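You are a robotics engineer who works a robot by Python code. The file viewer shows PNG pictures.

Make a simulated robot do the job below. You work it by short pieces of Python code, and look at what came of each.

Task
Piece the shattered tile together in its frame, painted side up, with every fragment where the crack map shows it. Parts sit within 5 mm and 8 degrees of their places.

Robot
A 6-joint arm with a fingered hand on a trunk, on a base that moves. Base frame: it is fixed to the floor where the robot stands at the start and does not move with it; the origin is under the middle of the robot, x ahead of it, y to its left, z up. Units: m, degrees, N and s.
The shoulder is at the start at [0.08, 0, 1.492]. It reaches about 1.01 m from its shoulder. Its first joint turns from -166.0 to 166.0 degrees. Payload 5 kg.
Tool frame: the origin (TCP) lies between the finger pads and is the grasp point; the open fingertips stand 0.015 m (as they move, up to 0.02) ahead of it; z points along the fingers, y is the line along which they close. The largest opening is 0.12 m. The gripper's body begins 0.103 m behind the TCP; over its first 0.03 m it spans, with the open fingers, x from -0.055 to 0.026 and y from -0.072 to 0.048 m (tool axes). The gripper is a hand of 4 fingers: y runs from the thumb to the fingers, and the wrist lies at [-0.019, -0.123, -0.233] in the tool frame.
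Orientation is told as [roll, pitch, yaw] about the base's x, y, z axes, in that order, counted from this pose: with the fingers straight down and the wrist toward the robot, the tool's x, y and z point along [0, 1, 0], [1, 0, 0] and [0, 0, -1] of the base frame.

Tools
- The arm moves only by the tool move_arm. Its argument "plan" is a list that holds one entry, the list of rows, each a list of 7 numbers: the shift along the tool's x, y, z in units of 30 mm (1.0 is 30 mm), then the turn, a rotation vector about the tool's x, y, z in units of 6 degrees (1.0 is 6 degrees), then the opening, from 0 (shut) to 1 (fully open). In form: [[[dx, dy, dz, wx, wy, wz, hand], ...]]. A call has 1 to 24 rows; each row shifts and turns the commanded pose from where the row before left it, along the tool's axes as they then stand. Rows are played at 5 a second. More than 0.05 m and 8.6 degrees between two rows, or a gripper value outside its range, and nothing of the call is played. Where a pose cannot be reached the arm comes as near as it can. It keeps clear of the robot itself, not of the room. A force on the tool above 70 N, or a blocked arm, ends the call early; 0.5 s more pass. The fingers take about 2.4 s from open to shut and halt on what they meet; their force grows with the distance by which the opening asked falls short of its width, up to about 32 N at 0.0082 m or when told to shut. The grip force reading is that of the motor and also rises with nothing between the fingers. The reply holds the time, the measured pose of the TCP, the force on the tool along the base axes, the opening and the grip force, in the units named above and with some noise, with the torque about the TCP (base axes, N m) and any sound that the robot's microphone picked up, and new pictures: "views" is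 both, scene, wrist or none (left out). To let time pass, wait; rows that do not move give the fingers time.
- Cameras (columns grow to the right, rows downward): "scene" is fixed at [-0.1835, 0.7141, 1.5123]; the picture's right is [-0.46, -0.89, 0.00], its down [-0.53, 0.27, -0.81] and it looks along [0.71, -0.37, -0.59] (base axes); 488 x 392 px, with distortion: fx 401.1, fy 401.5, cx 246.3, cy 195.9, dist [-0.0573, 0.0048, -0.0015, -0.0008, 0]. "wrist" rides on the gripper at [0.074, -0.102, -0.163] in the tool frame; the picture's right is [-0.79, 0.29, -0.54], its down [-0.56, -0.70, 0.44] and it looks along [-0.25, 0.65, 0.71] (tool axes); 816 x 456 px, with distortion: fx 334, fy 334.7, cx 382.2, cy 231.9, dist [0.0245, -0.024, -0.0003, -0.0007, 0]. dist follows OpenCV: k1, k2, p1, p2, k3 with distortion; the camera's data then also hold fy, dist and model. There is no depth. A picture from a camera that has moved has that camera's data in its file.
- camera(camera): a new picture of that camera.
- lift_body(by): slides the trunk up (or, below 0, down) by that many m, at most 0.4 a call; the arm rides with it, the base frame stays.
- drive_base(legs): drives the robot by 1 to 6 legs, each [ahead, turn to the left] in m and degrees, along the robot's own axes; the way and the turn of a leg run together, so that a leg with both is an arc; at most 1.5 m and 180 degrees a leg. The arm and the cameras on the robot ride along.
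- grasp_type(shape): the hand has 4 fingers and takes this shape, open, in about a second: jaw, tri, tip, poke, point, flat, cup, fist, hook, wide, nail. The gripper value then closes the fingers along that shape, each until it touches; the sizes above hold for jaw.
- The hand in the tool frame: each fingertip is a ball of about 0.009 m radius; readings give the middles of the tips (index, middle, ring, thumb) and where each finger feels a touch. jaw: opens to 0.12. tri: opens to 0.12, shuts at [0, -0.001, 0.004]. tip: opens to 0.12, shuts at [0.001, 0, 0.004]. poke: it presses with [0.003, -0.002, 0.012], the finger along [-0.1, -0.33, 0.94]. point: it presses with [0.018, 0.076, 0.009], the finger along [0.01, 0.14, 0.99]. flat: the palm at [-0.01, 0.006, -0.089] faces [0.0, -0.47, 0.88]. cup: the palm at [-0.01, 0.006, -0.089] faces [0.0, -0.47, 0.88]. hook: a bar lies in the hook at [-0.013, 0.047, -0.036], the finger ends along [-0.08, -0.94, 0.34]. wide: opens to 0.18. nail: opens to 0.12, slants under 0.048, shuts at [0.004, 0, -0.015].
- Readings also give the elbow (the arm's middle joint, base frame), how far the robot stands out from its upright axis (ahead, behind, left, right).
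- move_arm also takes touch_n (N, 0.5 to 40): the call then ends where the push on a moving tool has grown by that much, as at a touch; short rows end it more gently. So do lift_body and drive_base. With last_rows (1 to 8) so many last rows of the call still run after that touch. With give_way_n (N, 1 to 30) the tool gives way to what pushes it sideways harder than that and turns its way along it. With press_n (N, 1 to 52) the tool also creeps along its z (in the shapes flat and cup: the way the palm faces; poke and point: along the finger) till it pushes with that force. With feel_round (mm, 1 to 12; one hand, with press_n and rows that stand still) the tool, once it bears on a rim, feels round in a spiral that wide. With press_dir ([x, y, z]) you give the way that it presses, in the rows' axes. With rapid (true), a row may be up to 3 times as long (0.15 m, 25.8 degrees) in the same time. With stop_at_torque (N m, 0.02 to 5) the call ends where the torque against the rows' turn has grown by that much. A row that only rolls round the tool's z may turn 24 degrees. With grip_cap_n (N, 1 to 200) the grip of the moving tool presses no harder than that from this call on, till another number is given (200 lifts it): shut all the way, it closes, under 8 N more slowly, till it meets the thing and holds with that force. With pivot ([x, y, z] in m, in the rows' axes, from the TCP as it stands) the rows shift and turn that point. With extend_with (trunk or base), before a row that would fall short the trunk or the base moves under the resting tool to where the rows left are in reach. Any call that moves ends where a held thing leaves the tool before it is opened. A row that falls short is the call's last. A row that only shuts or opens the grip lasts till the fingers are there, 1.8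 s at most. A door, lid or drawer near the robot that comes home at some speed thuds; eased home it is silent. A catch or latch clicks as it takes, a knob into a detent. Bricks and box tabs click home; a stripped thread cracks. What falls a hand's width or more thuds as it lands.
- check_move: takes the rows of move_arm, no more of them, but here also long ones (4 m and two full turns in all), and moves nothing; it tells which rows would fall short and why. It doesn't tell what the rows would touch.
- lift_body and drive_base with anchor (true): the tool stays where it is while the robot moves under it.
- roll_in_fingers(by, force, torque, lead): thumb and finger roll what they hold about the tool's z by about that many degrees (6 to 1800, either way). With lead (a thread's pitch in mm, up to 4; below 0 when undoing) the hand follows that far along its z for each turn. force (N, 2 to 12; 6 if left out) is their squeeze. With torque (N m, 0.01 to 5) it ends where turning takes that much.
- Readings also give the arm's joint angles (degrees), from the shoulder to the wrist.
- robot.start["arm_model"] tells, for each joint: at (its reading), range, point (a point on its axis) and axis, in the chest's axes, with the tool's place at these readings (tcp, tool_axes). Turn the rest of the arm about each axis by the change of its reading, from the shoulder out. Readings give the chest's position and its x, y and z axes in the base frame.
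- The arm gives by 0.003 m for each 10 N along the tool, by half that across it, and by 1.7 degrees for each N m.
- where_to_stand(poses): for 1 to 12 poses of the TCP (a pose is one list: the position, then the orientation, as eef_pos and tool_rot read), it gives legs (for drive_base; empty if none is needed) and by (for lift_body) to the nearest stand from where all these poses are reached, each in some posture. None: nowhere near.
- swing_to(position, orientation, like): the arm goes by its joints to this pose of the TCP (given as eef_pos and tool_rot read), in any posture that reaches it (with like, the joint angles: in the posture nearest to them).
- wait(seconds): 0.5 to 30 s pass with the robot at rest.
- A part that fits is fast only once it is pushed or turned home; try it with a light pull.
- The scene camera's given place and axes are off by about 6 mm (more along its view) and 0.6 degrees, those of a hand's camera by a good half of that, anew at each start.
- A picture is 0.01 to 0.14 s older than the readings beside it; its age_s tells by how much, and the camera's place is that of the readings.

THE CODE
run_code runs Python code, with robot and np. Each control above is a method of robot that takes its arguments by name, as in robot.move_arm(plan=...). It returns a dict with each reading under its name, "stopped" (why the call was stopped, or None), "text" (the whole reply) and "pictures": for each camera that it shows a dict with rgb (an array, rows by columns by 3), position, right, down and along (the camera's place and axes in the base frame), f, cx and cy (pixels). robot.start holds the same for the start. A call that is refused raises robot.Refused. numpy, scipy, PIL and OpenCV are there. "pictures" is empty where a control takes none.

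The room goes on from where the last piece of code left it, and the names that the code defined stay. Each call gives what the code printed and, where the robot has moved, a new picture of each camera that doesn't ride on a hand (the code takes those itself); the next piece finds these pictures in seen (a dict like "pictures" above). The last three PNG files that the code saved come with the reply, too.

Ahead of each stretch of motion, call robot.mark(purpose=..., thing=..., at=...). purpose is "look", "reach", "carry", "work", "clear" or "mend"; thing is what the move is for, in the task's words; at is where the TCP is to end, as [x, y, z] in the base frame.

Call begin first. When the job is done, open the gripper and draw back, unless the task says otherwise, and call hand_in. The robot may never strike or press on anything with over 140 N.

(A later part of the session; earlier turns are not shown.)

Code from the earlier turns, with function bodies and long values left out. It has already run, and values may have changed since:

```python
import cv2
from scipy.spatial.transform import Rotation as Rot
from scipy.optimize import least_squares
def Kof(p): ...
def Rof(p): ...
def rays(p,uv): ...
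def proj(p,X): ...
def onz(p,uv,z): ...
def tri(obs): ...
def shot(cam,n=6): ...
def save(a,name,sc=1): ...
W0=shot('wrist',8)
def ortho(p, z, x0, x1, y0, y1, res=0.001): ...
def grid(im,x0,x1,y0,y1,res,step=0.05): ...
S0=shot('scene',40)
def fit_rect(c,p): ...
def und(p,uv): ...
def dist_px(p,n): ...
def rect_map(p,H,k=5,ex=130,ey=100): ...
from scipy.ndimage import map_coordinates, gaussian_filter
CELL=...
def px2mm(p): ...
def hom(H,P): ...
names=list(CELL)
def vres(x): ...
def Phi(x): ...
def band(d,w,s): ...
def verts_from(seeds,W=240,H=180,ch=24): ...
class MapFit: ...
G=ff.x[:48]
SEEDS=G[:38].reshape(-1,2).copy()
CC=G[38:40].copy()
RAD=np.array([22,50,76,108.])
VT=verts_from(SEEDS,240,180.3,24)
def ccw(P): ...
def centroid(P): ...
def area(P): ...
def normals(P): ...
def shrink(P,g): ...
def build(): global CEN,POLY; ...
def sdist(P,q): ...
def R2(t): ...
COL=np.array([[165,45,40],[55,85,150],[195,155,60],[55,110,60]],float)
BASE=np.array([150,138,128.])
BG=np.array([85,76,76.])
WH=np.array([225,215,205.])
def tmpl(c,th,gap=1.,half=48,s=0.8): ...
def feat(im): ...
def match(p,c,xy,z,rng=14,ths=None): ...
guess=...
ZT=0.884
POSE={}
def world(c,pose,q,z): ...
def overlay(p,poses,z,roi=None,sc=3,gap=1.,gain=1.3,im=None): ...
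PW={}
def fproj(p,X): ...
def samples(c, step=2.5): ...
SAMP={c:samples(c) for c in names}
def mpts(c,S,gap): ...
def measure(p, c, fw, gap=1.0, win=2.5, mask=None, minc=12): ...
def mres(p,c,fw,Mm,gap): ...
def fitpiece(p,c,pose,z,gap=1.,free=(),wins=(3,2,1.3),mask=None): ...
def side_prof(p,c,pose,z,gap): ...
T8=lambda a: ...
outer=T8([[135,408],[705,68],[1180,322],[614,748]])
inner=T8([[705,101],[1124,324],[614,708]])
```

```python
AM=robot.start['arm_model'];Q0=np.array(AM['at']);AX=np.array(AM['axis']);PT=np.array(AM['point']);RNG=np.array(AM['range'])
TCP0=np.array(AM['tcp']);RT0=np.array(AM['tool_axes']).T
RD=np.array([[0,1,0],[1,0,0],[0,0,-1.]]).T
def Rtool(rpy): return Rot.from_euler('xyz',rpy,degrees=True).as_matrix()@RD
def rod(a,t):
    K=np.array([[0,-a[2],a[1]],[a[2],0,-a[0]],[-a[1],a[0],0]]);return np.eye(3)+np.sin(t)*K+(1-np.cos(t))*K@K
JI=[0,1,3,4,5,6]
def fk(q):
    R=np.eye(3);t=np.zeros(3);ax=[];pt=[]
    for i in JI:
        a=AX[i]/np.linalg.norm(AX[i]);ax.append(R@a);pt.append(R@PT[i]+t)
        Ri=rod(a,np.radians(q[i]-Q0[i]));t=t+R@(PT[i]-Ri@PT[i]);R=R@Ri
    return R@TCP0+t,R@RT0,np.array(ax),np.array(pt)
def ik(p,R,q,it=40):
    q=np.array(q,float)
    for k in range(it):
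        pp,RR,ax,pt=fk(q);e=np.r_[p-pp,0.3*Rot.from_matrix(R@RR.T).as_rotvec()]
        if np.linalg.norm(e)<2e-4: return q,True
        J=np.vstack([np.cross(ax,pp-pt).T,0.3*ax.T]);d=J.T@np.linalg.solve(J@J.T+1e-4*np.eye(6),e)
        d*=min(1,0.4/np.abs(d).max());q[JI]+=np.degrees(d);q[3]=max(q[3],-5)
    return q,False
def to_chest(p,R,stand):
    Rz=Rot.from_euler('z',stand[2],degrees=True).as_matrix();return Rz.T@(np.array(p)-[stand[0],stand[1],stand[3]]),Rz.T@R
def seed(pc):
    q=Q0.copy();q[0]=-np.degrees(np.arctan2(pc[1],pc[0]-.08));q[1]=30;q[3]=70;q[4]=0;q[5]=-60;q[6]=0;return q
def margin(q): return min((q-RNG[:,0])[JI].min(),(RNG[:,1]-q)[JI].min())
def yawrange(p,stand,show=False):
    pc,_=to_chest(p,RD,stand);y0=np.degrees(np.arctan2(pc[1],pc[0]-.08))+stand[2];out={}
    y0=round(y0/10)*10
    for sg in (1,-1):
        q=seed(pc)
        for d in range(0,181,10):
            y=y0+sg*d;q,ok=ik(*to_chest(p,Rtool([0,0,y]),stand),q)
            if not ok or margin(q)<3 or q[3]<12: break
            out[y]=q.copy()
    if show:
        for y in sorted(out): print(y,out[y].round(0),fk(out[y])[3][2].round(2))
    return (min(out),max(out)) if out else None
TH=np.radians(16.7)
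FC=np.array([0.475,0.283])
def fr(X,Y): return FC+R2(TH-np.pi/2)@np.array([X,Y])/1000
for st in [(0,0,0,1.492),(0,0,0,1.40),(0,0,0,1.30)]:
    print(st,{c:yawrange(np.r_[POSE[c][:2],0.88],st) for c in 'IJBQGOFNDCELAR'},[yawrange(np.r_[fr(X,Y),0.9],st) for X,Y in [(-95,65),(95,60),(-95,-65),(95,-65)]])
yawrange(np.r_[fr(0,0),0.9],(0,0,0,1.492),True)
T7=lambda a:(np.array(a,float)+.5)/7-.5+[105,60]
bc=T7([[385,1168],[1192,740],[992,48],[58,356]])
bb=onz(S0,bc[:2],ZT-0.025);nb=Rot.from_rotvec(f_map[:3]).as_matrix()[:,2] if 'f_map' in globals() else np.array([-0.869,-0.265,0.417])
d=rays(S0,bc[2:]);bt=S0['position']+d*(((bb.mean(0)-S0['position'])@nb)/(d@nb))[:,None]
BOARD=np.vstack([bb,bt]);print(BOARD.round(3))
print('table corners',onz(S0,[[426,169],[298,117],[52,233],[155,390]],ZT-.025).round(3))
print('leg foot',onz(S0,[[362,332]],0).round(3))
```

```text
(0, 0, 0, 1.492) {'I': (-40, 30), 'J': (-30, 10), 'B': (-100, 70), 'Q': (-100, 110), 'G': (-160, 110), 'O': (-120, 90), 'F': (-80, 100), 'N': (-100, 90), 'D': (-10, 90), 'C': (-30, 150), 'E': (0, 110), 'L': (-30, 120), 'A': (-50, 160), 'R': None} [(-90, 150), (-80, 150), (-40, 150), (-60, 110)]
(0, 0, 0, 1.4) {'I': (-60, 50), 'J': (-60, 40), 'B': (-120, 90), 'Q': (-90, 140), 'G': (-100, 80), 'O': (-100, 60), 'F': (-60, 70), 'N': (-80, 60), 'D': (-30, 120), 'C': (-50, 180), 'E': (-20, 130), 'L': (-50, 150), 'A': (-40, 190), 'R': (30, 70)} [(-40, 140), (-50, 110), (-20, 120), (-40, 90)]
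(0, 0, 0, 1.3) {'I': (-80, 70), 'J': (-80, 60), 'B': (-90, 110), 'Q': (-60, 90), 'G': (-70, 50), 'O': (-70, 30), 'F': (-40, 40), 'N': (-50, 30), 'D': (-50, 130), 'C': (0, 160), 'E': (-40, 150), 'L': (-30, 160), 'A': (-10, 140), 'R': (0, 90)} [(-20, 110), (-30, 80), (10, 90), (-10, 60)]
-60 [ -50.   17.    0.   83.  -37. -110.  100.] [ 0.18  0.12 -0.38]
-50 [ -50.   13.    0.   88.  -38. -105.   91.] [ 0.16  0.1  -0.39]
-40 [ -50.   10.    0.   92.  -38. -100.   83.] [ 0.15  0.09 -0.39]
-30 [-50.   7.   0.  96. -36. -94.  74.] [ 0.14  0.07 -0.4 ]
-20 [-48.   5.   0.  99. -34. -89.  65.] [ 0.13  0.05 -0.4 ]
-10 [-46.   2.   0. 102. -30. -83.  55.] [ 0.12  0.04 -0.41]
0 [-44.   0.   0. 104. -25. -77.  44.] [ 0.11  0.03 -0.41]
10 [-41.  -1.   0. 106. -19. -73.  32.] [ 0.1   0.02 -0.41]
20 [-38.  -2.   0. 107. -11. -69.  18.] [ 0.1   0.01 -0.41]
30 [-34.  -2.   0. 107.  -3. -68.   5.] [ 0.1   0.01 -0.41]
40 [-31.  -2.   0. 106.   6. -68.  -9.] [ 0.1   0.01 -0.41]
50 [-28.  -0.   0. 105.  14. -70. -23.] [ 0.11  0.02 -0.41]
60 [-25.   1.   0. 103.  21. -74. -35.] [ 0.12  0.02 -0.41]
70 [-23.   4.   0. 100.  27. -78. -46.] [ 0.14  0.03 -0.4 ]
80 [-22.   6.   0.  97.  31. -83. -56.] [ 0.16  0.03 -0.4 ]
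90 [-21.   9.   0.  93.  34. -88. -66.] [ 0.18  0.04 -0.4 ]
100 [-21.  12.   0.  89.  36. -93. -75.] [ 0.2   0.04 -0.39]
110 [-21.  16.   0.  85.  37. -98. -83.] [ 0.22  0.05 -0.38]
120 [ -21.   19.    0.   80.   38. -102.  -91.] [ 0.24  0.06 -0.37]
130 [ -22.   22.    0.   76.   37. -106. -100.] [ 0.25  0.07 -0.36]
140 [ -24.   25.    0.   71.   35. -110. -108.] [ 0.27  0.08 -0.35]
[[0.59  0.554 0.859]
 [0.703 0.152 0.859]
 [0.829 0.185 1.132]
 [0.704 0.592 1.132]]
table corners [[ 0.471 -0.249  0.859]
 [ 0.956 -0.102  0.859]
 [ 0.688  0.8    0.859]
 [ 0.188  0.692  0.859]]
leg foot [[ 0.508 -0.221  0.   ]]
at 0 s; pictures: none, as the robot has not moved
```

```python
for c in PW: POSE[c]=np.r_[(POSE[c][:2]+PW[c][:2])/2,PW[c][2]]
THF=TH-np.pi/2
def ballhit(P,o,d,r=9.):
    # ball comes from +d toward o ; returns t, edge, margin to vertices, angle
    n=normals(P);best=None
    den=n@d;t=np.where(den>1e-3,((n*P).sum(1)+r-n@o)/np.maximum(den,1e-3),1e9);i=t.argmin()
    cp=o+t[i]*d-r*n[i];A,B=P[i],P[(i+1)%len(P)];L=np.linalg.norm(B-A);al=(cp-A)@(B-A)/L
    return t[i],i,min(al,L-al),cp,n[i]
def grasps(c,amax=21):
    P=shrink(POLY[c],1.)-CEN[c];out=[]
    for ph in range(0,180,2):
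        d=np.array([np.cos(np.radians(ph)),np.sin(np.radians(ph))]);e=np.array([-d[1],d[0]])
        for s in np.arange(-10,10.1,1):
            a=ballhit(P,e*s,d);b=ballhit(P,e*s,-d)
            if min(a[2],b[2])<4.5: continue
            ln=a[3]-b[3];w=np.linalg.norm(ln);ln/=w
            an=max(np.degrees(np.arccos(np.clip(a[4]@ln,-1,1))),np.degrees(np.arccos(np.clip(-b[4]@ln,-1,1))))
            off=abs(a[3][0]*ln[1]-a[3][1]*ln[0])
            if an>amax or off>7: continue
            mg=min(a[2],b[2])
            cost=(an/12)**2+(off/4)**2+(max(0,10-mg)/4)**2
            mid=e*s+d*(a[0]-b[0])/2
            out.append(dict(c=c,ph=ph,mid=mid,w=a[0]+b[0]-18,an=an,off=off,mg=mg,cost=cost,ed=(a[1],b[1])))
    return out
GR={c:grasps(c) for c in names}
for c in names:
    by={}
    for g in GR[c]: by.setdefault(tuple(sorted(g['ed'])),[]).append(g)
    print(c,'dyaw',round((np.degrees(THF-POSE[c][2])+180)%360-180))
    for k,gs in by.items():
        g=min(gs,key=lambda g:g['cost']);print('   ',[int(x) for x in k],'ph',g['ph'],'w %.0f an %.0f off %.1f mg %.1f cost %.1f'%(g['w'],g['an'],g['off'],g['mg'],g['cost']),'pickyaw',round((np.degrees(POSE[c][2])+g['ph']+90)%180-90),'n',len(gs))
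for st in [(0,0,0,1.55),(0,0,0,1.45)]:
    print(st,{c:yawrange(np.r_[POSE[c][:2],0.88],st) for c in 'IJBQGOFNDCELAR'},[yawrange(np.r_[fr(X,Y),0.9],st) for X,Y in [(-95,65),(95,60),(-95,-65),(95,-65),(58,0),(95,-15)]])
```

```text
A dyaw 26
    [0, 2] ph 4 w 55 an 20 off 4.8 mg 5.2 cost 5.7 pickyaw 85 n 5
    [1, 3] ph 92 w 36 an 6 off 2.4 mg 8.5 cost 0.8 pickyaw -7 n 96
    [1, 4] ph 116 w 34 an 19 off 3.1 mg 6.3 cost 4.0 pickyaw 17 n 5
    [2, 4] ph 152 w 42 an 17 off 3.5 mg 6.1 cost 3.8 pickyaw 53 n 18
B dyaw -24
    [3, 5] ph 178 w 48 an 11 off 1.3 mg 9.1 cost 1.0 pickyaw -51 n 70
    [0, 3] ph 20 w 50 an 12 off 2.7 mg 6.4 cost 2.3 pickyaw -29 n 45
    [1, 4] ph 84 w 55 an 6 off 0.2 mg 15.9 cost 0.3 pickyaw 35 n 163
    [2, 5] ph 148 w 56 an 21 off 6.6 mg 5.1 cost 7.2 pickyaw -81 n 1
C dyaw -168
    [1, 3] ph 176 w 45 an 13 off 0.1 mg 20.6 cost 1.2 pickyaw -90 n 84
    [0, 2] ph 88 w 48 an 2 off 0.3 mg 16.1 cost 0.0 pickyaw 2 n 191
D dyaw -98
    [2, 4] ph 168 w 41 an 3 off 0.5 mg 23.3 cost 0.1 pickyaw 13 n 182
    [1, 3] ph 94 w 62 an 4 off 0.5 mg 10.5 cost 0.1 pickyaw -61 n 138
E dyaw 46
    [2, 4] ph 176 w 44 an 5 off 0.3 mg 25.2 cost 0.2 pickyaw 57 n 168
    [0, 3] ph 70 w 74 an 20 off 3.0 mg 6.9 cost 4.0 pickyaw -49 n 7
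    [1, 3] ph 90 w 75 an 1 off 0.1 mg 9.9 cost 0.0 pickyaw -29 n 133
F dyaw -10
    [2, 4] ph 14 w 58 an 14 off 3.0 mg 6.5 cost 2.8 pickyaw -49 n 28
    [0, 3] ph 90 w 37 an 7 off 0.1 mg 16.9 cost 0.4 pickyaw 27 n 140
    [1, 4] ph 166 w 54 an 15 off 1.7 mg 9.1 cost 1.8 pickyaw -77 n 49
G dyaw -139
    [0, 3] ph 16 w 50 an 9 off 1.7 mg 7.3 cost 1.3 pickyaw 81 n 41
    [1, 4] ph 76 w 43 an 4 off 0.4 mg 10.8 cost 0.1 pickyaw -39 n 149
    [2, 5] ph 140 w 46 an 13 off 0.2 mg 10.3 cost 1.2 pickyaw 25 n 63
    [3, 5] ph 170 w 47 an 19 off 3.2 mg 7.6 cost 3.6 pickyaw 55 n 11
H dyaw 140
    [3, 6] ph 22 w 53 an 18 off 2.5 mg 7.0 cost 3.2 pickyaw -12 n 22
    [0, 3] ph 44 w 51 an 17 off 3.5 mg 6.7 cost 3.4 pickyaw 10 n 23
    [0, 4] ph 72 w 46 an 15 off 2.8 mg 7.8 cost 2.3 pickyaw 38 n 39
    [1, 4] ph 98 w 45 an 12 off 1.2 mg 8.7 cost 1.2 pickyaw 64 n 67
    [1, 5] ph 128 w 50 an 20 off 4.8 mg 6.1 cost 5.1 pickyaw -86 n 9
    [2, 5] ph 150 w 53 an 13 off 3.2 mg 6.8 cost 2.4 pickyaw -64 n 22
    [2, 6] ph 174 w 52 an 13 off 1.0 mg 9.9 cost 1.3 pickyaw -40 n 61
I dyaw 144
    [0, 3] ph 44 w 50 an 7 off 0.0 mg 9.7 cost 0.3 pickyaw 7 n 106
    [1, 4] ph 92 w 53 an 4 off 0.6 mg 6.6 cost 0.9 pickyaw 55 n 44
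    [2, 5] ph 158 w 46 an 5 off 0.4 mg 11.7 cost 0.2 pickyaw -59 n 137
J dyaw 153
    [1, 3] ph 90 w 54 an 4 off 0.6 mg 10.2 cost 0.2 pickyaw 44 n 141
    [2, 4] ph 166 w 44 an 14 off 0.1 mg 18.5 cost 1.4 pickyaw -60 n 84
K dyaw 106
    [2, 4] ph 14 w 50 an 15 off 4.1 mg 6.6 cost 3.3 pickyaw 14 n 23
    [0, 3] ph 88 w 46 an 5 off 0.4 mg 12.3 cost 0.2 pickyaw 88 n 158
    [1, 4] ph 164 w 46 an 16 off 0.4 mg 13.3 cost 1.8 pickyaw -16 n 56
L dyaw 90
    [0, 2] ph 24 w 41 an 19 off 2.2 mg 7.7 cost 3.2 pickyaw 40 n 16
    [0, 3] ph 58 w 41 an 15 off 1.7 mg 9.2 cost 1.8 pickyaw 74 n 44
    [1, 4] ph 132 w 37 an 18 off 0.4 mg 9.4 cost 2.2 pickyaw -32 n 33
    [2, 4] ph 168 w 38 an 19 off 2.1 mg 8.7 cost 2.8 pickyaw 4 n 8
M dyaw -86
    [2, 5] ph 2 w 39 an 5 off 0.3 mg 11.7 cost 0.2 pickyaw 15 n 130
    [0, 3] ph 60 w 46 an 1 off 0.9 mg 8.7 cost 0.2 pickyaw 73 n 72
    [1, 4] ph 124 w 43 an 3 off 1.5 mg 8.7 cost 0.3 pickyaw -43 n 94
N dyaw 132
    [0, 2] ph 52 w 40 an 14 off 1.0 mg 10.0 cost 1.4 pickyaw 27 n 67
    [1, 3] ph 124 w 42 an 14 off 1.8 mg 9.2 cost 1.7 pickyaw -81 n 49
    [1, 4] ph 158 w 42 an 20 off 1.0 mg 9.2 cost 2.8 pickyaw -47 n 10
O dyaw 133
    [0, 2] ph 178 w 43 an 12 off 2.2 mg 8.6 cost 1.4 pickyaw -28 n 60
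    [1, 4] ph 86 w 60 an 5 off 0.8 mg 6.6 cost 0.9 pickyaw 60 n 46
    [2, 5] ph 152 w 43 an 14 off 1.8 mg 7.3 cost 2.1 pickyaw -54 n 41
P dyaw 85
    [1, 3] ph 174 w 43 an 8 off 0.1 mg 19.5 cost 0.4 pickyaw 16 n 143
    [0, 2] ph 92 w 45 an 2 off 0.3 mg 15.8 cost 0.0 pickyaw -66 n 179
Q dyaw 112
    [1, 4] ph 178 w 51 an 4 off 0.6 mg 9.8 cost 0.1 pickyaw -7 n 152
    [0, 3] ph 90 w 53 an 1 off 0.1 mg 9.8 cost 0.0 pickyaw 85 n 181
R dyaw -116
    [1, 4] ph 178 w 47 an 4 off 0.5 mg 12.0 cost 0.1 pickyaw 40 n 163
    [0, 2] ph 74 w 45 an 16 off 3.6 mg 6.4 cost 3.5 pickyaw -64 n 19
    [0, 3] ph 102 w 42 an 14 off 0.0 mg 10.7 cost 1.3 pickyaw -36 n 79
S dyaw 102
    [1, 4] ph 6 w 47 an 5 off 0.4 mg 11.9 cost 0.2 pickyaw 11 n 155
    [0, 2] ph 78 w 44 an 14 off 0.0 mg 10.7 cost 1.3 pickyaw 83 n 79
    [0, 3] ph 106 w 46 an 16 off 3.6 mg 6.7 cost 3.3 pickyaw -69 n 20
(0, 0, 0, 1.55) {'I': None, 'J': None, 'B': (-80, 50), 'Q': (-90, 90), 'G': (-130, 90), 'O': (-180, 140), 'F': (-100, 120), 'N': (-120, 120), 'D': (10, 70), 'C': (-10, 140), 'E': (20, 90), 'L': (-10, 110), 'A': (-30, 140), 'R': None} [(-70, 130), (-120, 150), (-70, 190), (-80, 130), (-90, 170), (-90, 150)]
(0, 0, 0, 1.45) {'I': (-50, 40), 'J': (-50, 30), 'B': (-110, 80), 'Q': (-120, 120), 'G': (-120, 150), 'O': (-110, 70), 'F': (-70, 90), 'N': (-90, 80), 'D': (-20, 100), 'C': (-40, 170), 'E': (-10, 120), 'L': (-40, 130), 'A': (-70, 170), 'R': None} [(-60, 170), (-70, 120), (-30, 140), (-50, 100), (-50, 120), (-50, 110)]
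at 0 s; pictures: none, as the robot has not moved
```

```python
qz=np.zeros(7);pz,Rz_,axz,ptz=fk(qz);print(pz.round(4),Rz_.round(3),axz.round(3),ptz.round(4),sep='\n')
WT=RT0.T@(PT[5]-TCP0);A7=RT0.T@AX[6];print(WT,A7)
def vik(P,Rm):
    # vectorised analytic IK in chest frame; P (n,3), Rm (n,3,3)
    W=P+Rm@WT;sh=ptz[1];d=W-sh;az=np.arctan2(d[:,1],d[:,0]);r=np.hypot(d[:,0],d[:,1]);z=d[:,2]
    e=(ptz[2]-sh)[[0,2]];w=(ptz[4]-ptz[2])[[0,2]];l1,l2=np.linalg.norm(e),np.linalg.norm(w);D=np.hypot(r,z)
    cb=(D*D-l1*l1-l2*l2)/(2*l1*l2);ok=abs(cb)<1;b=np.arccos(np.clip(cb,-1,1))
    a1=np.arctan2(z,r)-np.arctan2(l2*np.sin(b),l1+l2*np.cos(b));ae,aw=np.arctan2(e[1],e[0]),np.arctan2(w[1],w[0])
    q2=a1-ae;q4=b-(aw-ae);q1=-az
    R3=(Rot.from_rotvec(np.outer(q1,axz[0]))*Rot.from_rotvec(np.outer(q2+q4,axz[1]))).as_matrix()
    Rw=np.transpose(R3,(0,2,1))@Rm@Rz_.T
    B=np.array([axz[4],np.cross(axz[3],axz[4]),axz[3]]).T
    eu=Rot.from_matrix(B.T@Rw@B).as_euler('ZXZ')
    q5=(eu[:,0]+2*np.pi)%(2*np.pi)-np.pi;q6=-eu[:,1];q7=((eu[:,2]+2*np.pi)%(2*np.pi)-np.pi)*np.sign(axz[5]@axz[3])
    q=np.degrees(np.c_[q1,q2,0*q1,q4,q5,q6,q7])
    E=sh+np.c_[np.cos(az)*np.cos(a1),np.sin(az)*np.cos(a1),np.sin(a1)]*l1
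    return q,ok,E,W,np.degrees(b)
print(vik(TCP0[None],RT0[None]),Q0)
```

```text
[ 0.038   0.0194 -1.0069]
[[-0.     0.799 -0.602]
 [ 1.    -0.    -0.   ]
 [-0.    -0.602 -0.799]]
[[ 0. -0. -1.]
 [-0. -1.  0.]
 [-0. -1.  0.]
 [ 0.  0. -1.]
 [ 0. -1.  0.]
 [ 0. -0. -1.]]
[[ 7.990e-02  1.000e-04  1.051e-01]
 [ 7.990e-02  1.000e-04  1.000e-04]
 [ 1.186e-01  0.000e+00 -4.070e-01]
 [ 7.990e-02  0.000e+00 -5.157e-01]
 [ 8.000e-02  1.000e-04 -7.468e-01]
 [ 8.000e-02  1.000e-04 -8.168e-01]]
[-0.01938219 -0.12289807 -0.23299421] [-2.4000000e-07  6.0180003e-01  7.9860009e-01]
(array([[  27.90778319,   28.36182872,    0.        ,  112.71245494,
          17.08998311, -106.69503611,  -17.8851638 ]]), array([ True]), array([[ 0.28091229, -0.10637359, -0.33970074]]), array([[ 0.49619999, -0.2204    , -0.09959998]]), array([100.78388488])) [  27.91   28.36    0.    112.71   17.09 -106.69  -17.89]
at 0 s; pictures: none, as the robot has not moved
```

```python
def Ryaw(y): return Rot.from_euler('z',np.atleast_1d(y)[:,None],degrees=True).as_matrix()@RD
HS=np.array([[0,.045,0,.012],[0,-.045,0,.012],[0,.055,-.04,.018],[0,-.055,-.04,.018],[-.04,.05,-.05,.02],[0,.04,-.09,.028],[-.035,.04,-.09,.028],[-.015,-.03,-.10,.045],[-.015,-.02,-.135,.05],[.074,-.102,-.163,.035],[.04,-.08,-.16,.035],[-.019,-.07,-.165,.048],[-.019,-.123,-.233,.06]])
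def board_dist(X):
    o=BOARD[0];e1=BOARD[1]-o;L1=np.linalg.norm(e1);e1/=L1;e2=BOARD[3]-o;e2-=e1*(e1@e2);L2=np.linalg.norm(e2);e2/=L2
    d=X-o;a=np.clip(d@e1,0,L1);b=np.clip(d@e2,0,L2);return np.linalg.norm(d-a[...,None]*e1-b[...,None]*e2,axis=-1)
def evalpose(P,Rm,stand):
    Rz=Rot.from_euler('z',stand[2],degrees=True).as_matrix();o=np.array([stand[0],stand[1],stand[3]])
    q,ok,E,W,b=vik((P-o)@Rz,Rz.T@Rm)
    mg=np.minimum((q-RNG[:,0])[:,JI].min(1),(RNG[:,1]-q)[:,JI].min(1));mg=np.minimum(mg,np.minimum(b-18,-q[:,5]-10));mg[~ok]=-99
    E=E@Rz.T+o;W=W@Rz.T+o
    X=P[:,None]+np.einsum('nij,kj->nki',Rm,HS[:,:3]);cl=(board_dist(X)-HS[:,3]).min(1)
    for t in (0,.25,.5,.75): cl=np.minimum(cl,board_dist(E+(W-E)*t)-.06)
    return mg,cl,q,E
ZS=np.array([1.33,1.37,1.41,1.45,1.492,1.54])
YA=np.arange(-200,241,2.)
def table_for(xy,z,stand):
    P=np.tile(np.r_[xy,z],(len(YA),1));Rm=Ryaw(YA);out=[]
    for zs in ZS:
        mg,cl,q,E=evalpose(P,Rm,(*stand,zs));mg2,cl2,_,_=evalpose(P+[0,0,.05],Rm,(*stand,zs))
        az=np.degrees(np.arctan2(xy[1]-stand[1],xy[0]-stand[0]))
        out.append((np.minimum(mg,mg2)>4)&(np.minimum(cl,cl2)>0.018)&(abs(YA-az)<165))
    return np.array(out)
def options(c,stand):
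    A=table_for(POSE[c][:2],0.878,stand);B=table_for(fr(*CEN[c]),0.888,stand);out=[]
    for g in GR[c]:
        for k in (0,180):
            y1=np.degrees(POSE[c][2])+g['ph']+k;y2=np.degrees(THF)+g['ph']+k
            for a in (-720,-360,0):
                i=int(round((y1+a+200)/2))
                if not(0<=i<len(YA)) or not A[:,i].any(): continue
                for b in (-360,0):
                    j=int(round((y2+b+200)/2))
                    if not(0<=j<len(YA)) or not B[:,j].any(): continue
                    out.append(dict(g,ph=g['ph']+k,y1=y1+a,y2=y2+b,z1=A[:,i],z2=B[:,j]))
    return out
def summ(stand,cs=names,pr=True):
    res={}
    for c in cs:
        o=options(c,stand)
        if not o: res[c]=None;continue
        same=[g for g in o if (g['z1']&g['z2']).any()]
        g=min(same or o,key=lambda g:g['cost']);res[c]=(round(g['cost'],1),bool(same),round(g['y1']),round(g['y2']),''.join(str(int(v)) for v in g['z1']),''.join(str(int(v)) for v in g['z2']))
    if pr:
        print(stand)
        for c in cs: print('  ',c,res[c])
    return res
for st in [(0,0,0),(0.02,0.16,17),(0.026,0.148,80)]: summ(st)
```

```text
(0, 0, 0)
   A (np.float64(0.8), True, -7, 19, '011111', '111111')
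   B (np.float64(0.3), True, 35, 11, '111111', '111111')
   C (np.float64(1.2), True, 90, -77, '111111', '000001')
   D (np.float64(0.1), True, 119, 21, '110000', '111111')
   E (np.float64(0.0), True, -29, 17, '100000', '111111')
   F (np.float64(0.4), True, 27, 17, '111111', '111111')
   G (np.float64(1.3), True, 81, -57, '000111', '000001')
   H None
   I None
   J (np.float64(1.4), False, -60, 93, '110000', '000111')
   K (np.float64(0.2), True, -92, 15, '000001', '111111')
   L (np.float64(2.2), True, -32, 59, '011100', '111111')
   M (np.float64(0.2), True, 73, -13, '011111', '011111')
   N (np.float64(1.7), True, -81, 51, '000111', '111111')
   O (np.float64(0.9), True, -120, 13, '000001', '111111')
   P None
   Q (np.float64(0.1), True, -7, 105, '111111', '011111')
   R None
   S (np.float64(0.2), True, 11, 113, '111111', '000011')
(0.02, 0.16, 17)
   A (np.float64(0.8), True, -7, 19, '001111', '111111')
   B (np.float64(0.3), True, 35, 11, '111110', '111111')
   C (np.float64(1.2), True, 90, -77, '111111', '000001')
   D (np.float64(0.1), True, 119, 21, '001111', '111111')
   E (np.float64(0.0), True, -29, 17, '000111', '111111')
   F (np.float64(0.4), True, 27, 17, '011111', '111111')
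   G (np.float64(3.6), True, -125, 97, '000110', '000011')
   H None
   I None
   J (np.float64(1.4), False, -60, 93, '111000', '000001')
   K (np.float64(0.2), True, -92, 15, '000111', '011111')
   L (np.float64(2.2), True, -32, 59, '000111', '011111')
   M (np.float64(0.2), True, 73, -13, '001110', '011111')
   N (np.float64(1.7), True, -81, 51, '011111', '011111')
   O (np.float64(0.9), True, -120, 13, '000111', '001111')
   P None
   Q (np.float64(0.1), True, -7, 105, '111111', '000011')
   R (np.float64(3.5), True, 116, 1, '111110', '000111')
   S (np.float64(1.3), True, -97, 5, '001111', '000111')
(0.026, 0.148, 80)
   A (np.float64(0.8), True, -7, 19, '011111', '111111')
   B (np.float64(0.3), True, 35, 11, '100000', '111111')
   C (np.float64(1.2), True, 90, -77, '111111', '000011')
   D (np.float64(0.1), True, 119, 21, '001110', '111111')
   E (np.float64(0.0), True, -29, 17, '001111', '111111')
   F (np.float64(0.4), True, 27, 17, '011111', '111111')
   G (np.float64(3.6), False, -125, 97, '011000', '000011')
   H None
   I None
   J None
   K (np.float64(0.2), True, -92, 15, '001111', '111111')
   L (np.float64(2.2), True, -32, 59, '001111', '011111')
   M (np.float64(0.2), True, 73, -13, '100000', '111111')
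   N (np.float64(1.4), True, -153, -21, '000001', '111111')
   O (np.float64(0.9), True, -120, 13, '011110', '111111')
   P None
   Q (np.float64(0.1), True, -7, 105, '111111', '000001')
   R (np.float64(0.3), True, 42, -73, '111111', '000001')
   S (np.float64(1.3), True, -97, 5, '011111', '011111')
at 0 s; pictures: none, as the robot has not moved
```

```python
def wins(T):
    out=[]
    for zs,row in zip(ZS,T):
        d=np.diff(np.r_[0,row.astype(int),0]);out.append((float(zs),[(int(YA[a]),int(YA[b-1])) for a,b in zip(np.where(d==1)[0],np.where(d==-1)[0])]))
    return out
for c,st in [('I',(0,0,0)),('J',(0,0,0)),('H',(0.026,0.148,80)),('P',(0.026,0.148,80))]:
    print(c,st);print('  pick',wins(table_for(POSE[c][:2],.878,st)));print('  place',wins(table_for(fr(*CEN[c]),.888,st)))
for st in [(0,0.25,17),(0,0.3,40),(-0.05,0.3,60),(-0.05,0.4,30),(0,0.25,90),(-0.05,0.35,90)]: summ(st,'HPRDCELA')
for st in [(0,-0.1,17),(0.05,-0.1,0),(0.05,-0.2,17),(-0.03,0,0)]: summ(st,'IJ')
```

```text
I (0, 0, 0)
  pick [(1.33, [(-6, 64)]), (1.37, [(-6, 56)]), (1.41, [(-6, 48)]), (1.45, [(-6, 38)]), (1.492, [(-6, 22)]), (1.54, [])]
  place [(1.33, [(-12, 70)]), (1.37, [(-26, 86)]), (1.41, [(-36, 98)]), (1.45, [(-46, 108)]), (1.492, [(-56, 120)]), (1.54, [(-68, 136)])]
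J (0, 0, 0)
  pick [(1.33, [(-74, 50)]), (1.37, [(-66, 42)]), (1.41, [(-58, 34)]), (1.45, [(-46, 22)]), (1.492, [(-22, -2)]), (1.54, [])]
  place [(1.33, [(-12, 60)]), (1.37, [(-28, 78)]), (1.41, [(-38, 90)]), (1.45, [(-48, 100)]), (1.492, [(-58, 110)]), (1.54, [(-70, 126)])]
H (0.026, 0.148, 80)
  pick [(1.33, [(-2, 42)]), (1.37, [(-2, 42)]), (1.41, [(-2, 42)]), (1.45, [(-2, 42)]), (1.492, [(-2, 42)]), (1.54, [])]
  place [(1.33, [(-32, 46)]), (1.37, [(-46, 62)]), (1.41, [(-58, 72)]), (1.45, [(-66, 84)]), (1.492, [(-76, 94)]), (1.54, [(-88, 110)])]
P (0.026, 0.148, 80)
  pick [(1.33, [(-36, 100)]), (1.37, [(-30, 98)]), (1.41, [(-22, 90)]), (1.45, [(-12, 80)]), (1.492, [(2, 64)]), (1.54, [])]
  place [(1.33, [(-38, 20)]), (1.37, [(-56, 38)]), (1.41, [(-68, 52)]), (1.45, [(-78, 62)]), (1.492, [(-86, 72)]), (1.54, [(-98, 86)])]
(0, 0.25, 17)
   H None
   P (np.float64(1.2), True, -58, 27, '010000', '011111')
   R (np.float64(0.1), True, 40, -75, '111111', '000001')
   D (np.float64(0.1), True, 119, 21, '000111', '111111')
   C (np.float64(1.2), True, 90, -77, '111111', '000011')
   E (np.float64(0.0), True, -29, 17, '000111', '111111')
   L (np.float64(2.2), True, -32, 59, '000111', '001111')
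   A (np.float64(0.8), True, -7, 19, '011111', '111111')
(0, 0.3, 40)
   H None
   P (np.float64(0.0), True, -66, 19, '001000', '011111')
   R (np.float64(0.1), True, 40, -75, '111111', '000011')
   D (np.float64(0.1), True, 119, 21, '000011', '111111')
   C (np.float64(1.2), True, 90, -77, '011111', '000111')
   E (np.float64(0.0), True, -29, 17, '000111', '111111')
   L (np.float64(2.2), True, -32, 59, '001111', '000111')
   A (np.float64(0.8), True, -7, 19, '011111', '111111')
(-0.05, 0.3, 60)
   H None
   P (np.float64(0.0), True, -66, 19, '100000', '111111')
   R (np.float64(0.1), True, 40, -75, '111111', '000111')
   D (np.float64(0.1), True, 119, 21, '000110', '111111')
   C (np.float64(1.2), True, 90, -77, '001111', '001111')
   E (np.float64(0.0), True, -29, 17, '001111', '111111')
   L (np.float64(2.2), True, -32, 59, '011111', '001111')
   A (np.float64(0.8), True, -7, 19, '111111', '111111')
(-0.05, 0.4, 30)
   H None
   P (np.float64(0.0), True, -66, 19, '001110', '011111')
   R (np.float64(0.1), True, 40, -75, '111111', '001111')
   D (np.float64(0.1), True, 119, 21, '000011', '111111')
   C (np.float64(1.2), True, 90, -77, '000111', '011111')
   E (np.float64(0.0), True, -29, 17, '001111', '111111')
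   L (np.float64(2.2), True, -32, 59, '011111', '000111')
   A (np.float64(0.8), True, -7, 19, '001111', '111111')
(0, 0.25, 90)
   H None
   P (np.float64(2.5), True, -54, 31, '110000', '011111')
   R (np.float64(0.1), True, 40, -75, '111111', '000011')
   D (np.float64(0.1), True, 119, 21, '000110', '111111')
   C (np.float64(1.2), True, 90, -77, '011111', '001111')
   E (np.float64(0.0), True, -29, 17, '001111', '111111')
   L (np.float64(2.2), True, -32, 59, '011111', '001111')
   A (np.float64(0.8), True, -7, 19, '111111', '111111')
(-0.05, 0.35, 90)
   H None
   P (np.float64(0.0), True, -66, 19, '110000', '111111')
   R (np.float64(0.1), True, 40, -75, '111111', '001111')
   D (np.float64(0.4), True, 115, 17, '000100', '111111')
   C (np.float64(1.2), True, 90, -77, '000111', '111111')
   E (np.float64(0.0), True, -29, 17, '011111', '111111')
   L (np.float64(2.2), True, -32, 59, '111111', '001111')
   A (np.float64(0.8), True, -7, 19, '111111', '111111')
(0, -0.1, 17)
   I (np.float64(0.3), False, 7, 151, '111110', '000001')
   J (np.float64(1.4), False, -60, 93, '100000', '011111')
(0.05, -0.1, 0)
   I (np.float64(0.3), True, 7, 151, '111111', '000001')
   J (np.float64(1.4), True, -60, 93, '111100', '011111')
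(0.05, -0.2, 17)
   I (np.float64(0.3), True, 7, 151, '111110', '000011')
   J (np.float64(1.4), True, -60, 93, '111000', '111111')
(-0.03, 0, 0)
   I (np.float64(2.6), False, -1, 143, '111100', '000001')
   J (np.float64(1.6), False, -58, 95, '100000', '000111')
at 0 s; pictures: none, as the robot has not moved
```

```python
def Rlean(y,pit,rol): return Ryaw(y)@Rot.from_euler('xy',[pit,rol],degrees=True).as_matrix()
def best_for(c,stand,stand2=None,pits=(0,),rols=(0,),cmax=3.6):
    gs={}
    for g in GR[c]:
        if g['cost']<cmax and (g['ph'] not in gs or g['cost']<gs[g['ph']]['cost']): gs[g['ph']]=g
    gs=list(gs.values());ph=np.array([g['ph'] for g in gs]);ph=np.r_[ph,ph+180];gs=gs*2;out=[]
    for pit in pits:
      best=(-99,)
      for rol in rols:
        sc=[]
        for xy,z,th,st in ((POSE[c][:2],.878,POSE[c][2],stand),(fr(*CEN[c]),.888,THF,stand2 or stand)):
            Rm=Rlean(np.degrees(th)+ph,pit,rol);P=np.tile(np.r_[xy,z],(len(ph),1));s=[]
            for zs in (1.33,1.37,1.41,1.45,1.492,1.555):
                a=evalpose(P,Rm,(*st,zs));b=evalpose(P+[0,0,.035],Rm,(*st,zs))
                s.append(np.minimum(np.minimum(a[0],b[0]),np.minimum(a[1],b[1])*300))
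            sc.append(np.array(s))
        m=np.minimum(sc[0].max(0),sc[1].max(0));i=m.argmax()
        if m[i]>best[0]: best=(round(m[i],1),pit,rol,int(ph[i]),round(gs[i]['cost'],1),round((np.degrees(POSE[c][2])+ph[i]+180)%360-180),int(sc[0][:,i].argmax()),int(sc[1][:,i].argmax()))
      out.append(best)
    return out
print(Rlean(0,8,0)[0]@A7)
print('I',best_for('I',(0,0,0),pits=(-12,-6,0,6,12),rols=(-15,0,15)))
for st in [(0,0.15,17),(0,0.2,30),(0.03,0.15,40),(0.05,0.1,40),(-0.05,0.25,40),(0.0,0.25,40),(-0.05,0.3,40)]:
    print(st,'H',best_for('H',st,pits=(0,6,12),rols=(-15,0,15)),'P',best_for('P',st,rols=(-15,0,15)))
```

```text
[ 4.84799703e-01 -2.40000000e-07 -8.74582545e-01]
I [(np.float64(6.8), -12, -15, 216, np.float64(2.6), -1, 0, 5), (np.float64(6.5), -6, 0, 214, np.float64(3.6), -3, 0, 5), (np.float64(7.0), 0, 0, 214, np.float64(3.6), -3, 0, 5), (np.float64(6.7), 6, 0, 218, np.float64(1.7), 1, 0, 5), (np.float64(6.5), 12, 0, 224, np.float64(0.3), 7, 0, 5)]
(0, 0.15, 17) H [(np.float64(7.0), 0, -15, 204, np.float64(3.5), -10, 0, 5), (np.float64(3.9), 6, 0, 202, np.float64(3.2), -12, 0, 5), (np.float64(5.5), 12, -15, 222, np.float64(3.6), 8, 0, 5)] P [(np.float64(14.6), 0, -15, 168, np.float64(1.4), 10, 0, 5)]
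(0, 0.2, 30) H [(np.float64(3.9), 0, 15, 148, np.float64(2.5), -66, 0, 5), (np.float64(6.4), 6, -15, 202, np.float64(3.2), -12, 0, 5), (np.float64(9.6), 12, -15, 202, np.float64(3.2), -12, 0, 5)] P [(np.float64(16.3), 0, 15, 104, np.float64(2.5), -54, 1, 5)]
(0.03, 0.15, 40) H [(np.float64(5.2), 0, -15, 202, np.float64(3.2), -12, 0, 5), (np.float64(8.1), 6, -15, 202, np.float64(3.2), -12, 0, 5), (np.float64(10.9), 12, -15, 202, np.float64(3.2), -12, 0, 5)] P [(np.float64(13.7), 0, -15, 164, np.float64(2.7), 6, 0, 5)]
(0.05, 0.1, 40) H [(np.float64(8.4), 0, -15, 202, np.float64(3.2), -12, 0, 5), (np.float64(4.5), 6, -15, 204, np.float64(3.5), -10, 0, 5), (np.float64(5.8), 12, -15, 222, np.float64(3.6), 8, 0, 5)] P [(np.float64(15.6), 0, -15, 168, np.float64(1.4), 10, 0, 5)]
(-0.05, 0.25, 40) H [(np.float64(5.2), 0, -15, 202, np.float64(3.2), -12, 0, 5), (np.float64(7.2), 6, -15, 202, np.float64(3.2), -12, 0, 5), (np.float64(9.8), 12, -15, 202, np.float64(3.2), -12, 0, 5)] P [(np.float64(19.3), 0, 15, 104, np.float64(2.5), -54, 1, 5)]
(0.0, 0.25, 40) H [(np.float64(5.7), 0, -15, 178, np.float64(2.7), -36, 0, 5), (np.float64(5.2), 6, -15, 178, np.float64(2.7), -36, 0, 5), (np.float64(6.7), 12, -15, 202, np.float64(3.2), -12, 0, 5)] P [(np.float64(21.3), 0, 15, 104, np.float64(2.5), -54, 3, 5)]
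(-0.05, 0.3, 40) H [(np.float64(5.7), 0, -15, 178, np.float64(2.7), -36, 0, 5), (np.float64(5.7), 6, -15, 202, np.float64(3.2), -12, 0, 5), (np.float64(8.2), 12, -15, 202, np.float64(3.2), -12, 0, 5)] P [(np.float64(23.2), 0, 15, 104, np.float64(2.5), -54, 3, 5)]
at 0 s; pictures: none, as the robot has not moved
```

```python
robot.mark(purpose='reach',thing='fragment 2 (red and blue, below the centre)',at=[0.660,0.003,0.875])
r=robot.grasp_type(shape='tip');print(r['text'])
W1=shot('wrist',4);S1=shot('scene',6)
save(W1['rgb']*1.2,'w1.png',1.5);save(S1['rgb'][0:140,360:488]*1.4,'s1.png',6)
ws=[robot.camera(camera='wrist') for i in range(5)]
print(ws[0].keys());print([w['pictures']['wrist']['position'].tolist() for w in ws]);print([w['pictures']['wrist']['along'].tolist() for w in ws])
```

```text
t: 0.9
eef_pos: [0.6193, -0.2013, 1.1595]
tool_rot: [-0.1, 0.0, 0.0]
contact_force: [0.2, 1.1, 0.4]
moment: [-0.01, 0.0, 0.01]
finger_gap: 0.1158
finger_force: 0.0
shape: tip
fingertips: [[-0.001, 0.0633, 0.0044], [-0.0122, -0.0041, -0.0497], [-0.0332, -0.0078, -0.0636], [0.0001, -0.0701, 0.0019]]
joint angles: [27.9, 28.4, 0.0, 112.7, 17.1, -106.7, -17.9]
elbow: [0.2808, -0.106, 1.1517]
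trunk travel left (down, up): [-0.771, 0.069]
robot x, y, heading: [-0.0032, -0.0014, 0.2]
stands out: [0.695, 0.296, 0.338, 0.338]
chest position: [0.0001, -0.0009, 1.4923]
chest axes: [[1.0, 0.0, 0.0], [0.0, 1.0, 0.0001], [0.0, -0.0001, 1.0]]
dict_keys(['stopped', 'text', 'taken', 'pictures'])
[[0.5174, -0.1272, 1.323], [0.5174, -0.1272, 1.323], [0.5174, -0.1272, 1.323], [0.5174, -0.1272, 1.323], [0.5174, -0.1272, 1.323]]
[[0.6539, -0.2523, -0.7132], [0.6539, -0.2523, -0.7132], [0.6539, -0.2523, -0.7132], [0.6539, -0.2523, -0.7132], [0.6539, -0.2523, -0.7132]]
at 1 s; pictures: scene, w1.png, s1.png
```

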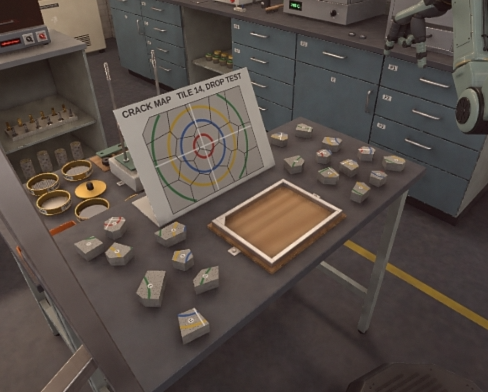

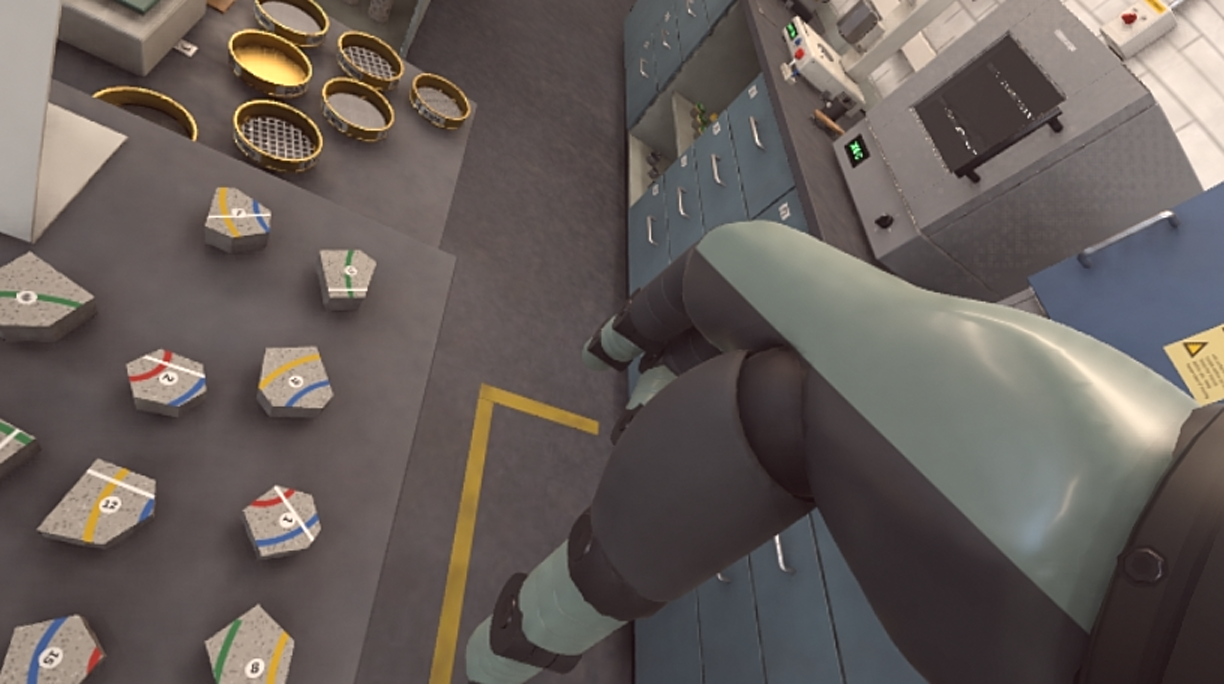

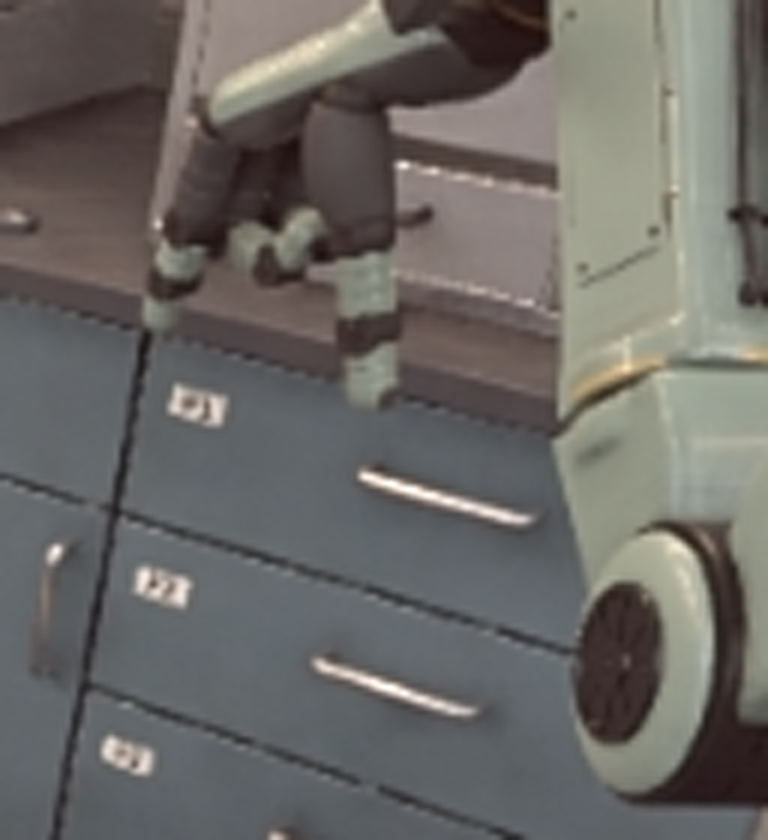

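```python
ZS=np.array([1.37,1.41,1.45,1.492,1.555])
def table_for(xy,z,stand):
    P=np.tile(np.r_[xy,z],(len(YA),1));Rm=Ryaw(YA);out=[]
    for zs in ZS:
        mg,cl,q,E=evalpose(P,Rm,(*stand,zs));mg2,cl2,_,_=evalpose(P+[0,0,.04],Rm,(*stand,zs))
        az=np.degrees(np.arctan2(xy[1]-stand[1],xy[0]-stand[0]))
        out.append((np.minimum(mg,mg2)>3)&(np.minimum(cl,cl2)>0.012)&(abs(YA-az)<165))
    return np.array(out)
def pdist(P,q):
    A=P;B=np.roll(P,-1,0);t=np.clip(((q-A)*(B-A)).sum(1)/((B-A)**2).sum(1),0,1);d=np.linalg.norm(q-A-t[:,None]*(B-A),axis=1).min()
    return -d if sdist(P,q)<0 else d
def blockers(g,extra=4,rad=11.5):
    c=g['c'];d=np.array([np.cos(np.radians(g['ph'])),np.sin(np.radians(g['ph']))]);out=set()
    for sg in (1,-1):
        for ex in (0,extra):
            q=CEN[c]+g['mid']+sg*d*(g['w']/2+9+ex)
            for o in names:
                if o!=c and np.linalg.norm(CEN[o]-q)<65 and pdist(POLY[o],q)+1<rad: out.add(o)
            if abs(q[0])>121-rad or abs(q[1])>91-rad or (q[1]-q[0])/2**.5>186/2**.5-rad: out.add('w')
    return frozenset(out)
SL=(0.0,0.2,30)
OPT={}
for c in names:
    st=(0,0,0) if c in 'BFGIJKMNOQS' else SL
    o=[g for g in options(c,st) if g['cost']<3.7];by={}
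    for g in o:
        g['bl']=blockers(g);k=(g['bl'],tuple(g['z1']),tuple(g['z2']),round(g['y1']/40))
        if k not in by or g['cost']<by[k]['cost']: by[k]=g
    OPT[c]=list(by.values());print(c)
    by={}
    for g in OPT[c]:
        k=(g['bl'],g['ed'],round(g['y1']/60))
        if k not in by or g['cost']<by[k]['cost']: by[k]=g
    for g in sorted(by.values(),key=lambda g:g['cost'])[:7]: print('    ph',g['ph'],'cost %.1f an %.0f w %.0f'%(g['cost'],g['an'],g['w']),'y %.0f %.0f'%(g['y1'],g['y2']),''.join(str(int(v)) for v in g['z1']),''.join(str(int(v)) for v in g['z2']),''.join(sorted(g['bl'])))
```

```text
A
    ph 92 cost 0.8 an 6 w 36 y -7 19 11111 11111 Fw
B
    ph 84 cost 0.3 an 6 w 55 y 35 11 11111 11111 Gw
    ph 0 cost 1.7 an 13 w 48 y -49 -73 11111 00001 ACF
    ph 0 cost 1.7 an 13 w 48 y -49 -73 11111 00001 AC
    ph 20 cost 2.3 an 12 w 50 y -29 -53 11111 00111 ACF
    ph 18 cost 2.4 an 9 w 50 y -31 -55 11111 00011 ACF
    ph 22 cost 2.5 an 15 w 50 y -27 -51 11111 00111 CF
    ph 76 cost 3.3 an 17 w 55 y 27 3 11111 11111 FGw
C
    ph 356 cost 1.2 an 13 w 45 y 90 -77 11111 00011 BD
    ph 0 cost 1.8 an 16 w 45 y 94 -73 11111 00111 BD
    ph 76 cost 2.4 an 18 w 49 y 170 3 00001 11111 Hw
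D
    ph 94 cost 0.1 an 4 w 62 y 119 21 01111 11111 Iw
    ph 98 cost 2.2 an 9 w 63 y 123 25 01111 11111 CIw
    ph 82 cost 2.7 an 17 w 64 y 107 9 11111 11111 HIw
    ph 100 cost 2.8 an 12 w 62 y 125 27 01111 11111 EIw
    ph 104 cost 3.7 an 17 w 63 y 129 31 00110 11111 CEIw
E
    ph 90 cost 0.0 an 1 w 75 y -29 17 00111 11111 Jw
    ph 176 cost 0.2 an 5 w 44 y 57 103 11111 00001 Dw
    ph 88 cost 0.5 an 2 w 75 y -31 15 00111 11111 IJw
    ph 180 cost 0.8 an 11 w 44 y 61 107 11111 00001 Dw
    ph 92 cost 2.4 an 3 w 75 y -27 19 01111 11111 IJw
    ph 100 cost 2.8 an 13 w 76 y -19 27 01111 11111 DJw
F
    ph 90 cost 0.4 an 7 w 37 y 27 17 11111 11111 AK
    ph 166 cost 1.8 an 15 w 54 y 103 93 00001 11111 Gw
    ph 14 cost 2.8 an 14 w 58 y -49 -59 11111 00011 BGw
    ph 14 cost 2.9 an 14 w 58 y -49 -59 11111 00011 Bw
    ph 164 cost 3.1 an 16 w 55 y 101 91 00001 11111 AGw
    ph 170 cost 3.6 an 20 w 56 y 107 97 00001 11111 BGw
G
    ph 16 cost 1.3 an 9 w 50 y 81 -57 00110 00001 HK
    ph 196 cost 1.3 an 9 w 50 y -99 123 00111 00111 HK
    ph 16 cost 1.5 an 9 w 50 y 81 -57 00110 00001 FHK
    ph 196 cost 1.5 an 9 w 50 y -99 123 00111 00111 FHK
    ph 20 cost 2.3 an 15 w 51 y 85 -53 00110 00011 HKL
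    ph 200 cost 2.3 an 15 w 51 y -95 127 01111 00111 HKL
    ph 22 cost 3.1 an 17 w 51 y 87 -51 00110 00011 BHKL
H
I
    ph 224 cost 0.3 an 7 w 50 y 7 151 11110 00001 EN
    ph 226 cost 1.5 an 8 w 49 y 9 153 11110 00001 DEN
    ph 216 cost 3.3 an 18 w 51 y -1 143 11110 00001 EJN
J
    ph 166 cost 1.4 an 14 w 44 y -60 93 10000 01111 Iw
K
    ph 88 cost 0.2 an 5 w 46 y -92 15 00001 11111 FQ
    ph 92 cost 0.8 an 10 w 46 y -88 19 00011 11111 FQ
    ph 164 cost 1.8 an 16 w 46 y -16 91 11111 11111 Lw
    ph 92 cost 2.9 an 10 w 45 y -88 19 00011 11111 FLQ
    ph 168 cost 3.2 an 20 w 47 y -12 95 11111 11111 GLw
    ph 194 cost 3.3 an 15 w 50 y 14 121 11111 01111 Gw
    ph 194 cost 3.3 an 15 w 50 y 14 121 11111 01111 GLw
L
    ph 132 cost 2.2 an 18 w 37 y -32 59 01111 11111 KR
    ph 168 cost 2.8 an 19 w 38 y 4 95 11111 00011 KM
    ph 132 cost 3.4 an 18 w 39 y -32 59 01111 11111 KMR
M
    ph 60 cost 0.2 an 1 w 46 y 73 -13 11111 11111 HR
    ph 4 cost 0.5 an 8 w 39 y 17 -69 11111 00001 LN
    ph 60 cost 0.8 an 1 w 46 y 73 -13 11111 11111 HLR
    ph 56 cost 1.4 an 5 w 46 y 69 -17 11111 11111 HNR
    ph 54 cost 1.8 an 8 w 46 y 67 -19 11111 11111 HLNR
    ph 234 cost 1.8 an 8 w 46 y -113 161 00010 00001 HLNR
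    ph 66 cost 2.1 an 10 w 46 y 79 -7 11111 11111 HRS
N
    ph 124 cost 1.7 an 14 w 42 y -81 51 00111 11111 HO
    ph 124 cost 2.5 an 14 w 44 y -81 51 00111 11111 HMO
    ph 158 cost 2.8 an 20 w 42 y -47 85 11111 11111 MO
O
    ph 86 cost 0.9 an 5 w 60 y -120 13 00001 11111 Iw
    ph 84 cost 1.0 an 8 w 60 y -122 11 00001 11111 IJw
    ph 88 cost 1.2 an 2 w 60 y -118 15 00001 11111 INw
    ph 178 cost 1.4 an 12 w 43 y -28 105 11111 00111 PS
    ph 178 cost 1.7 an 12 w 44 y -28 105 11111 00111 NPS
    ph 152 cost 2.1 an 14 w 43 y -54 79 11111 11111 NPS
    ph 152 cost 2.1 an 14 w 43 y -54 79 11111 11111 NP
P
    ph 164 cost 2.7 an 20 w 44 y 6 91 11110 00001 Ow
Q
    ph 178 cost 0.1 an 4 w 51 y -7 105 11111 11111 Rw
    ph 178 cost 1.1 an 4 w 52 y -7 105 11111 11111 LRw
    ph 186 cost 2.6 an 14 w 52 y 1 113 11111 01111 LRw
    ph 186 cost 2.6 an 14 w 52 y 1 113 11111 01111 Rw
R
    ph 358 cost 0.1 an 4 w 47 y 40 -75 11111 00001 QS
    ph 6 cost 1.5 an 15 w 48 y 48 -67 11111 00011 QS
    ph 352 cost 2.9 an 11 w 47 y 34 -81 11111 00001 LQS
    ph 74 cost 3.5 an 16 w 45 y 116 1 11110 01111 LMw
    ph 352 cost 3.6 an 11 w 48 y 34 -81 11111 00001 QSw
    ph 74 cost 3.6 an 16 w 44 y 116 1 11110 01111 Mw
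S
    ph 186 cost 0.2 an 5 w 47 y 11 113 11111 00111 OR
    ph 78 cost 1.3 an 14 w 44 y -97 5 00011 11111 Nw
    ph 178 cost 1.4 an 14 w 48 y 3 105 11111 01111 OR
    ph 194 cost 2.2 an 16 w 48 y 19 121 11111 00011 ORw
    ph 192 cost 2.4 an 13 w 47 y 17 119 11111 00011 NOR
    ph 80 cost 2.6 an 17 w 45 y -95 7 00011 11111 MNw
    ph 106 cost 3.3 an 16 w 46 y -69 33 01111 11111 MNw
at 1 s; pictures: none, as the robot has not moved
```

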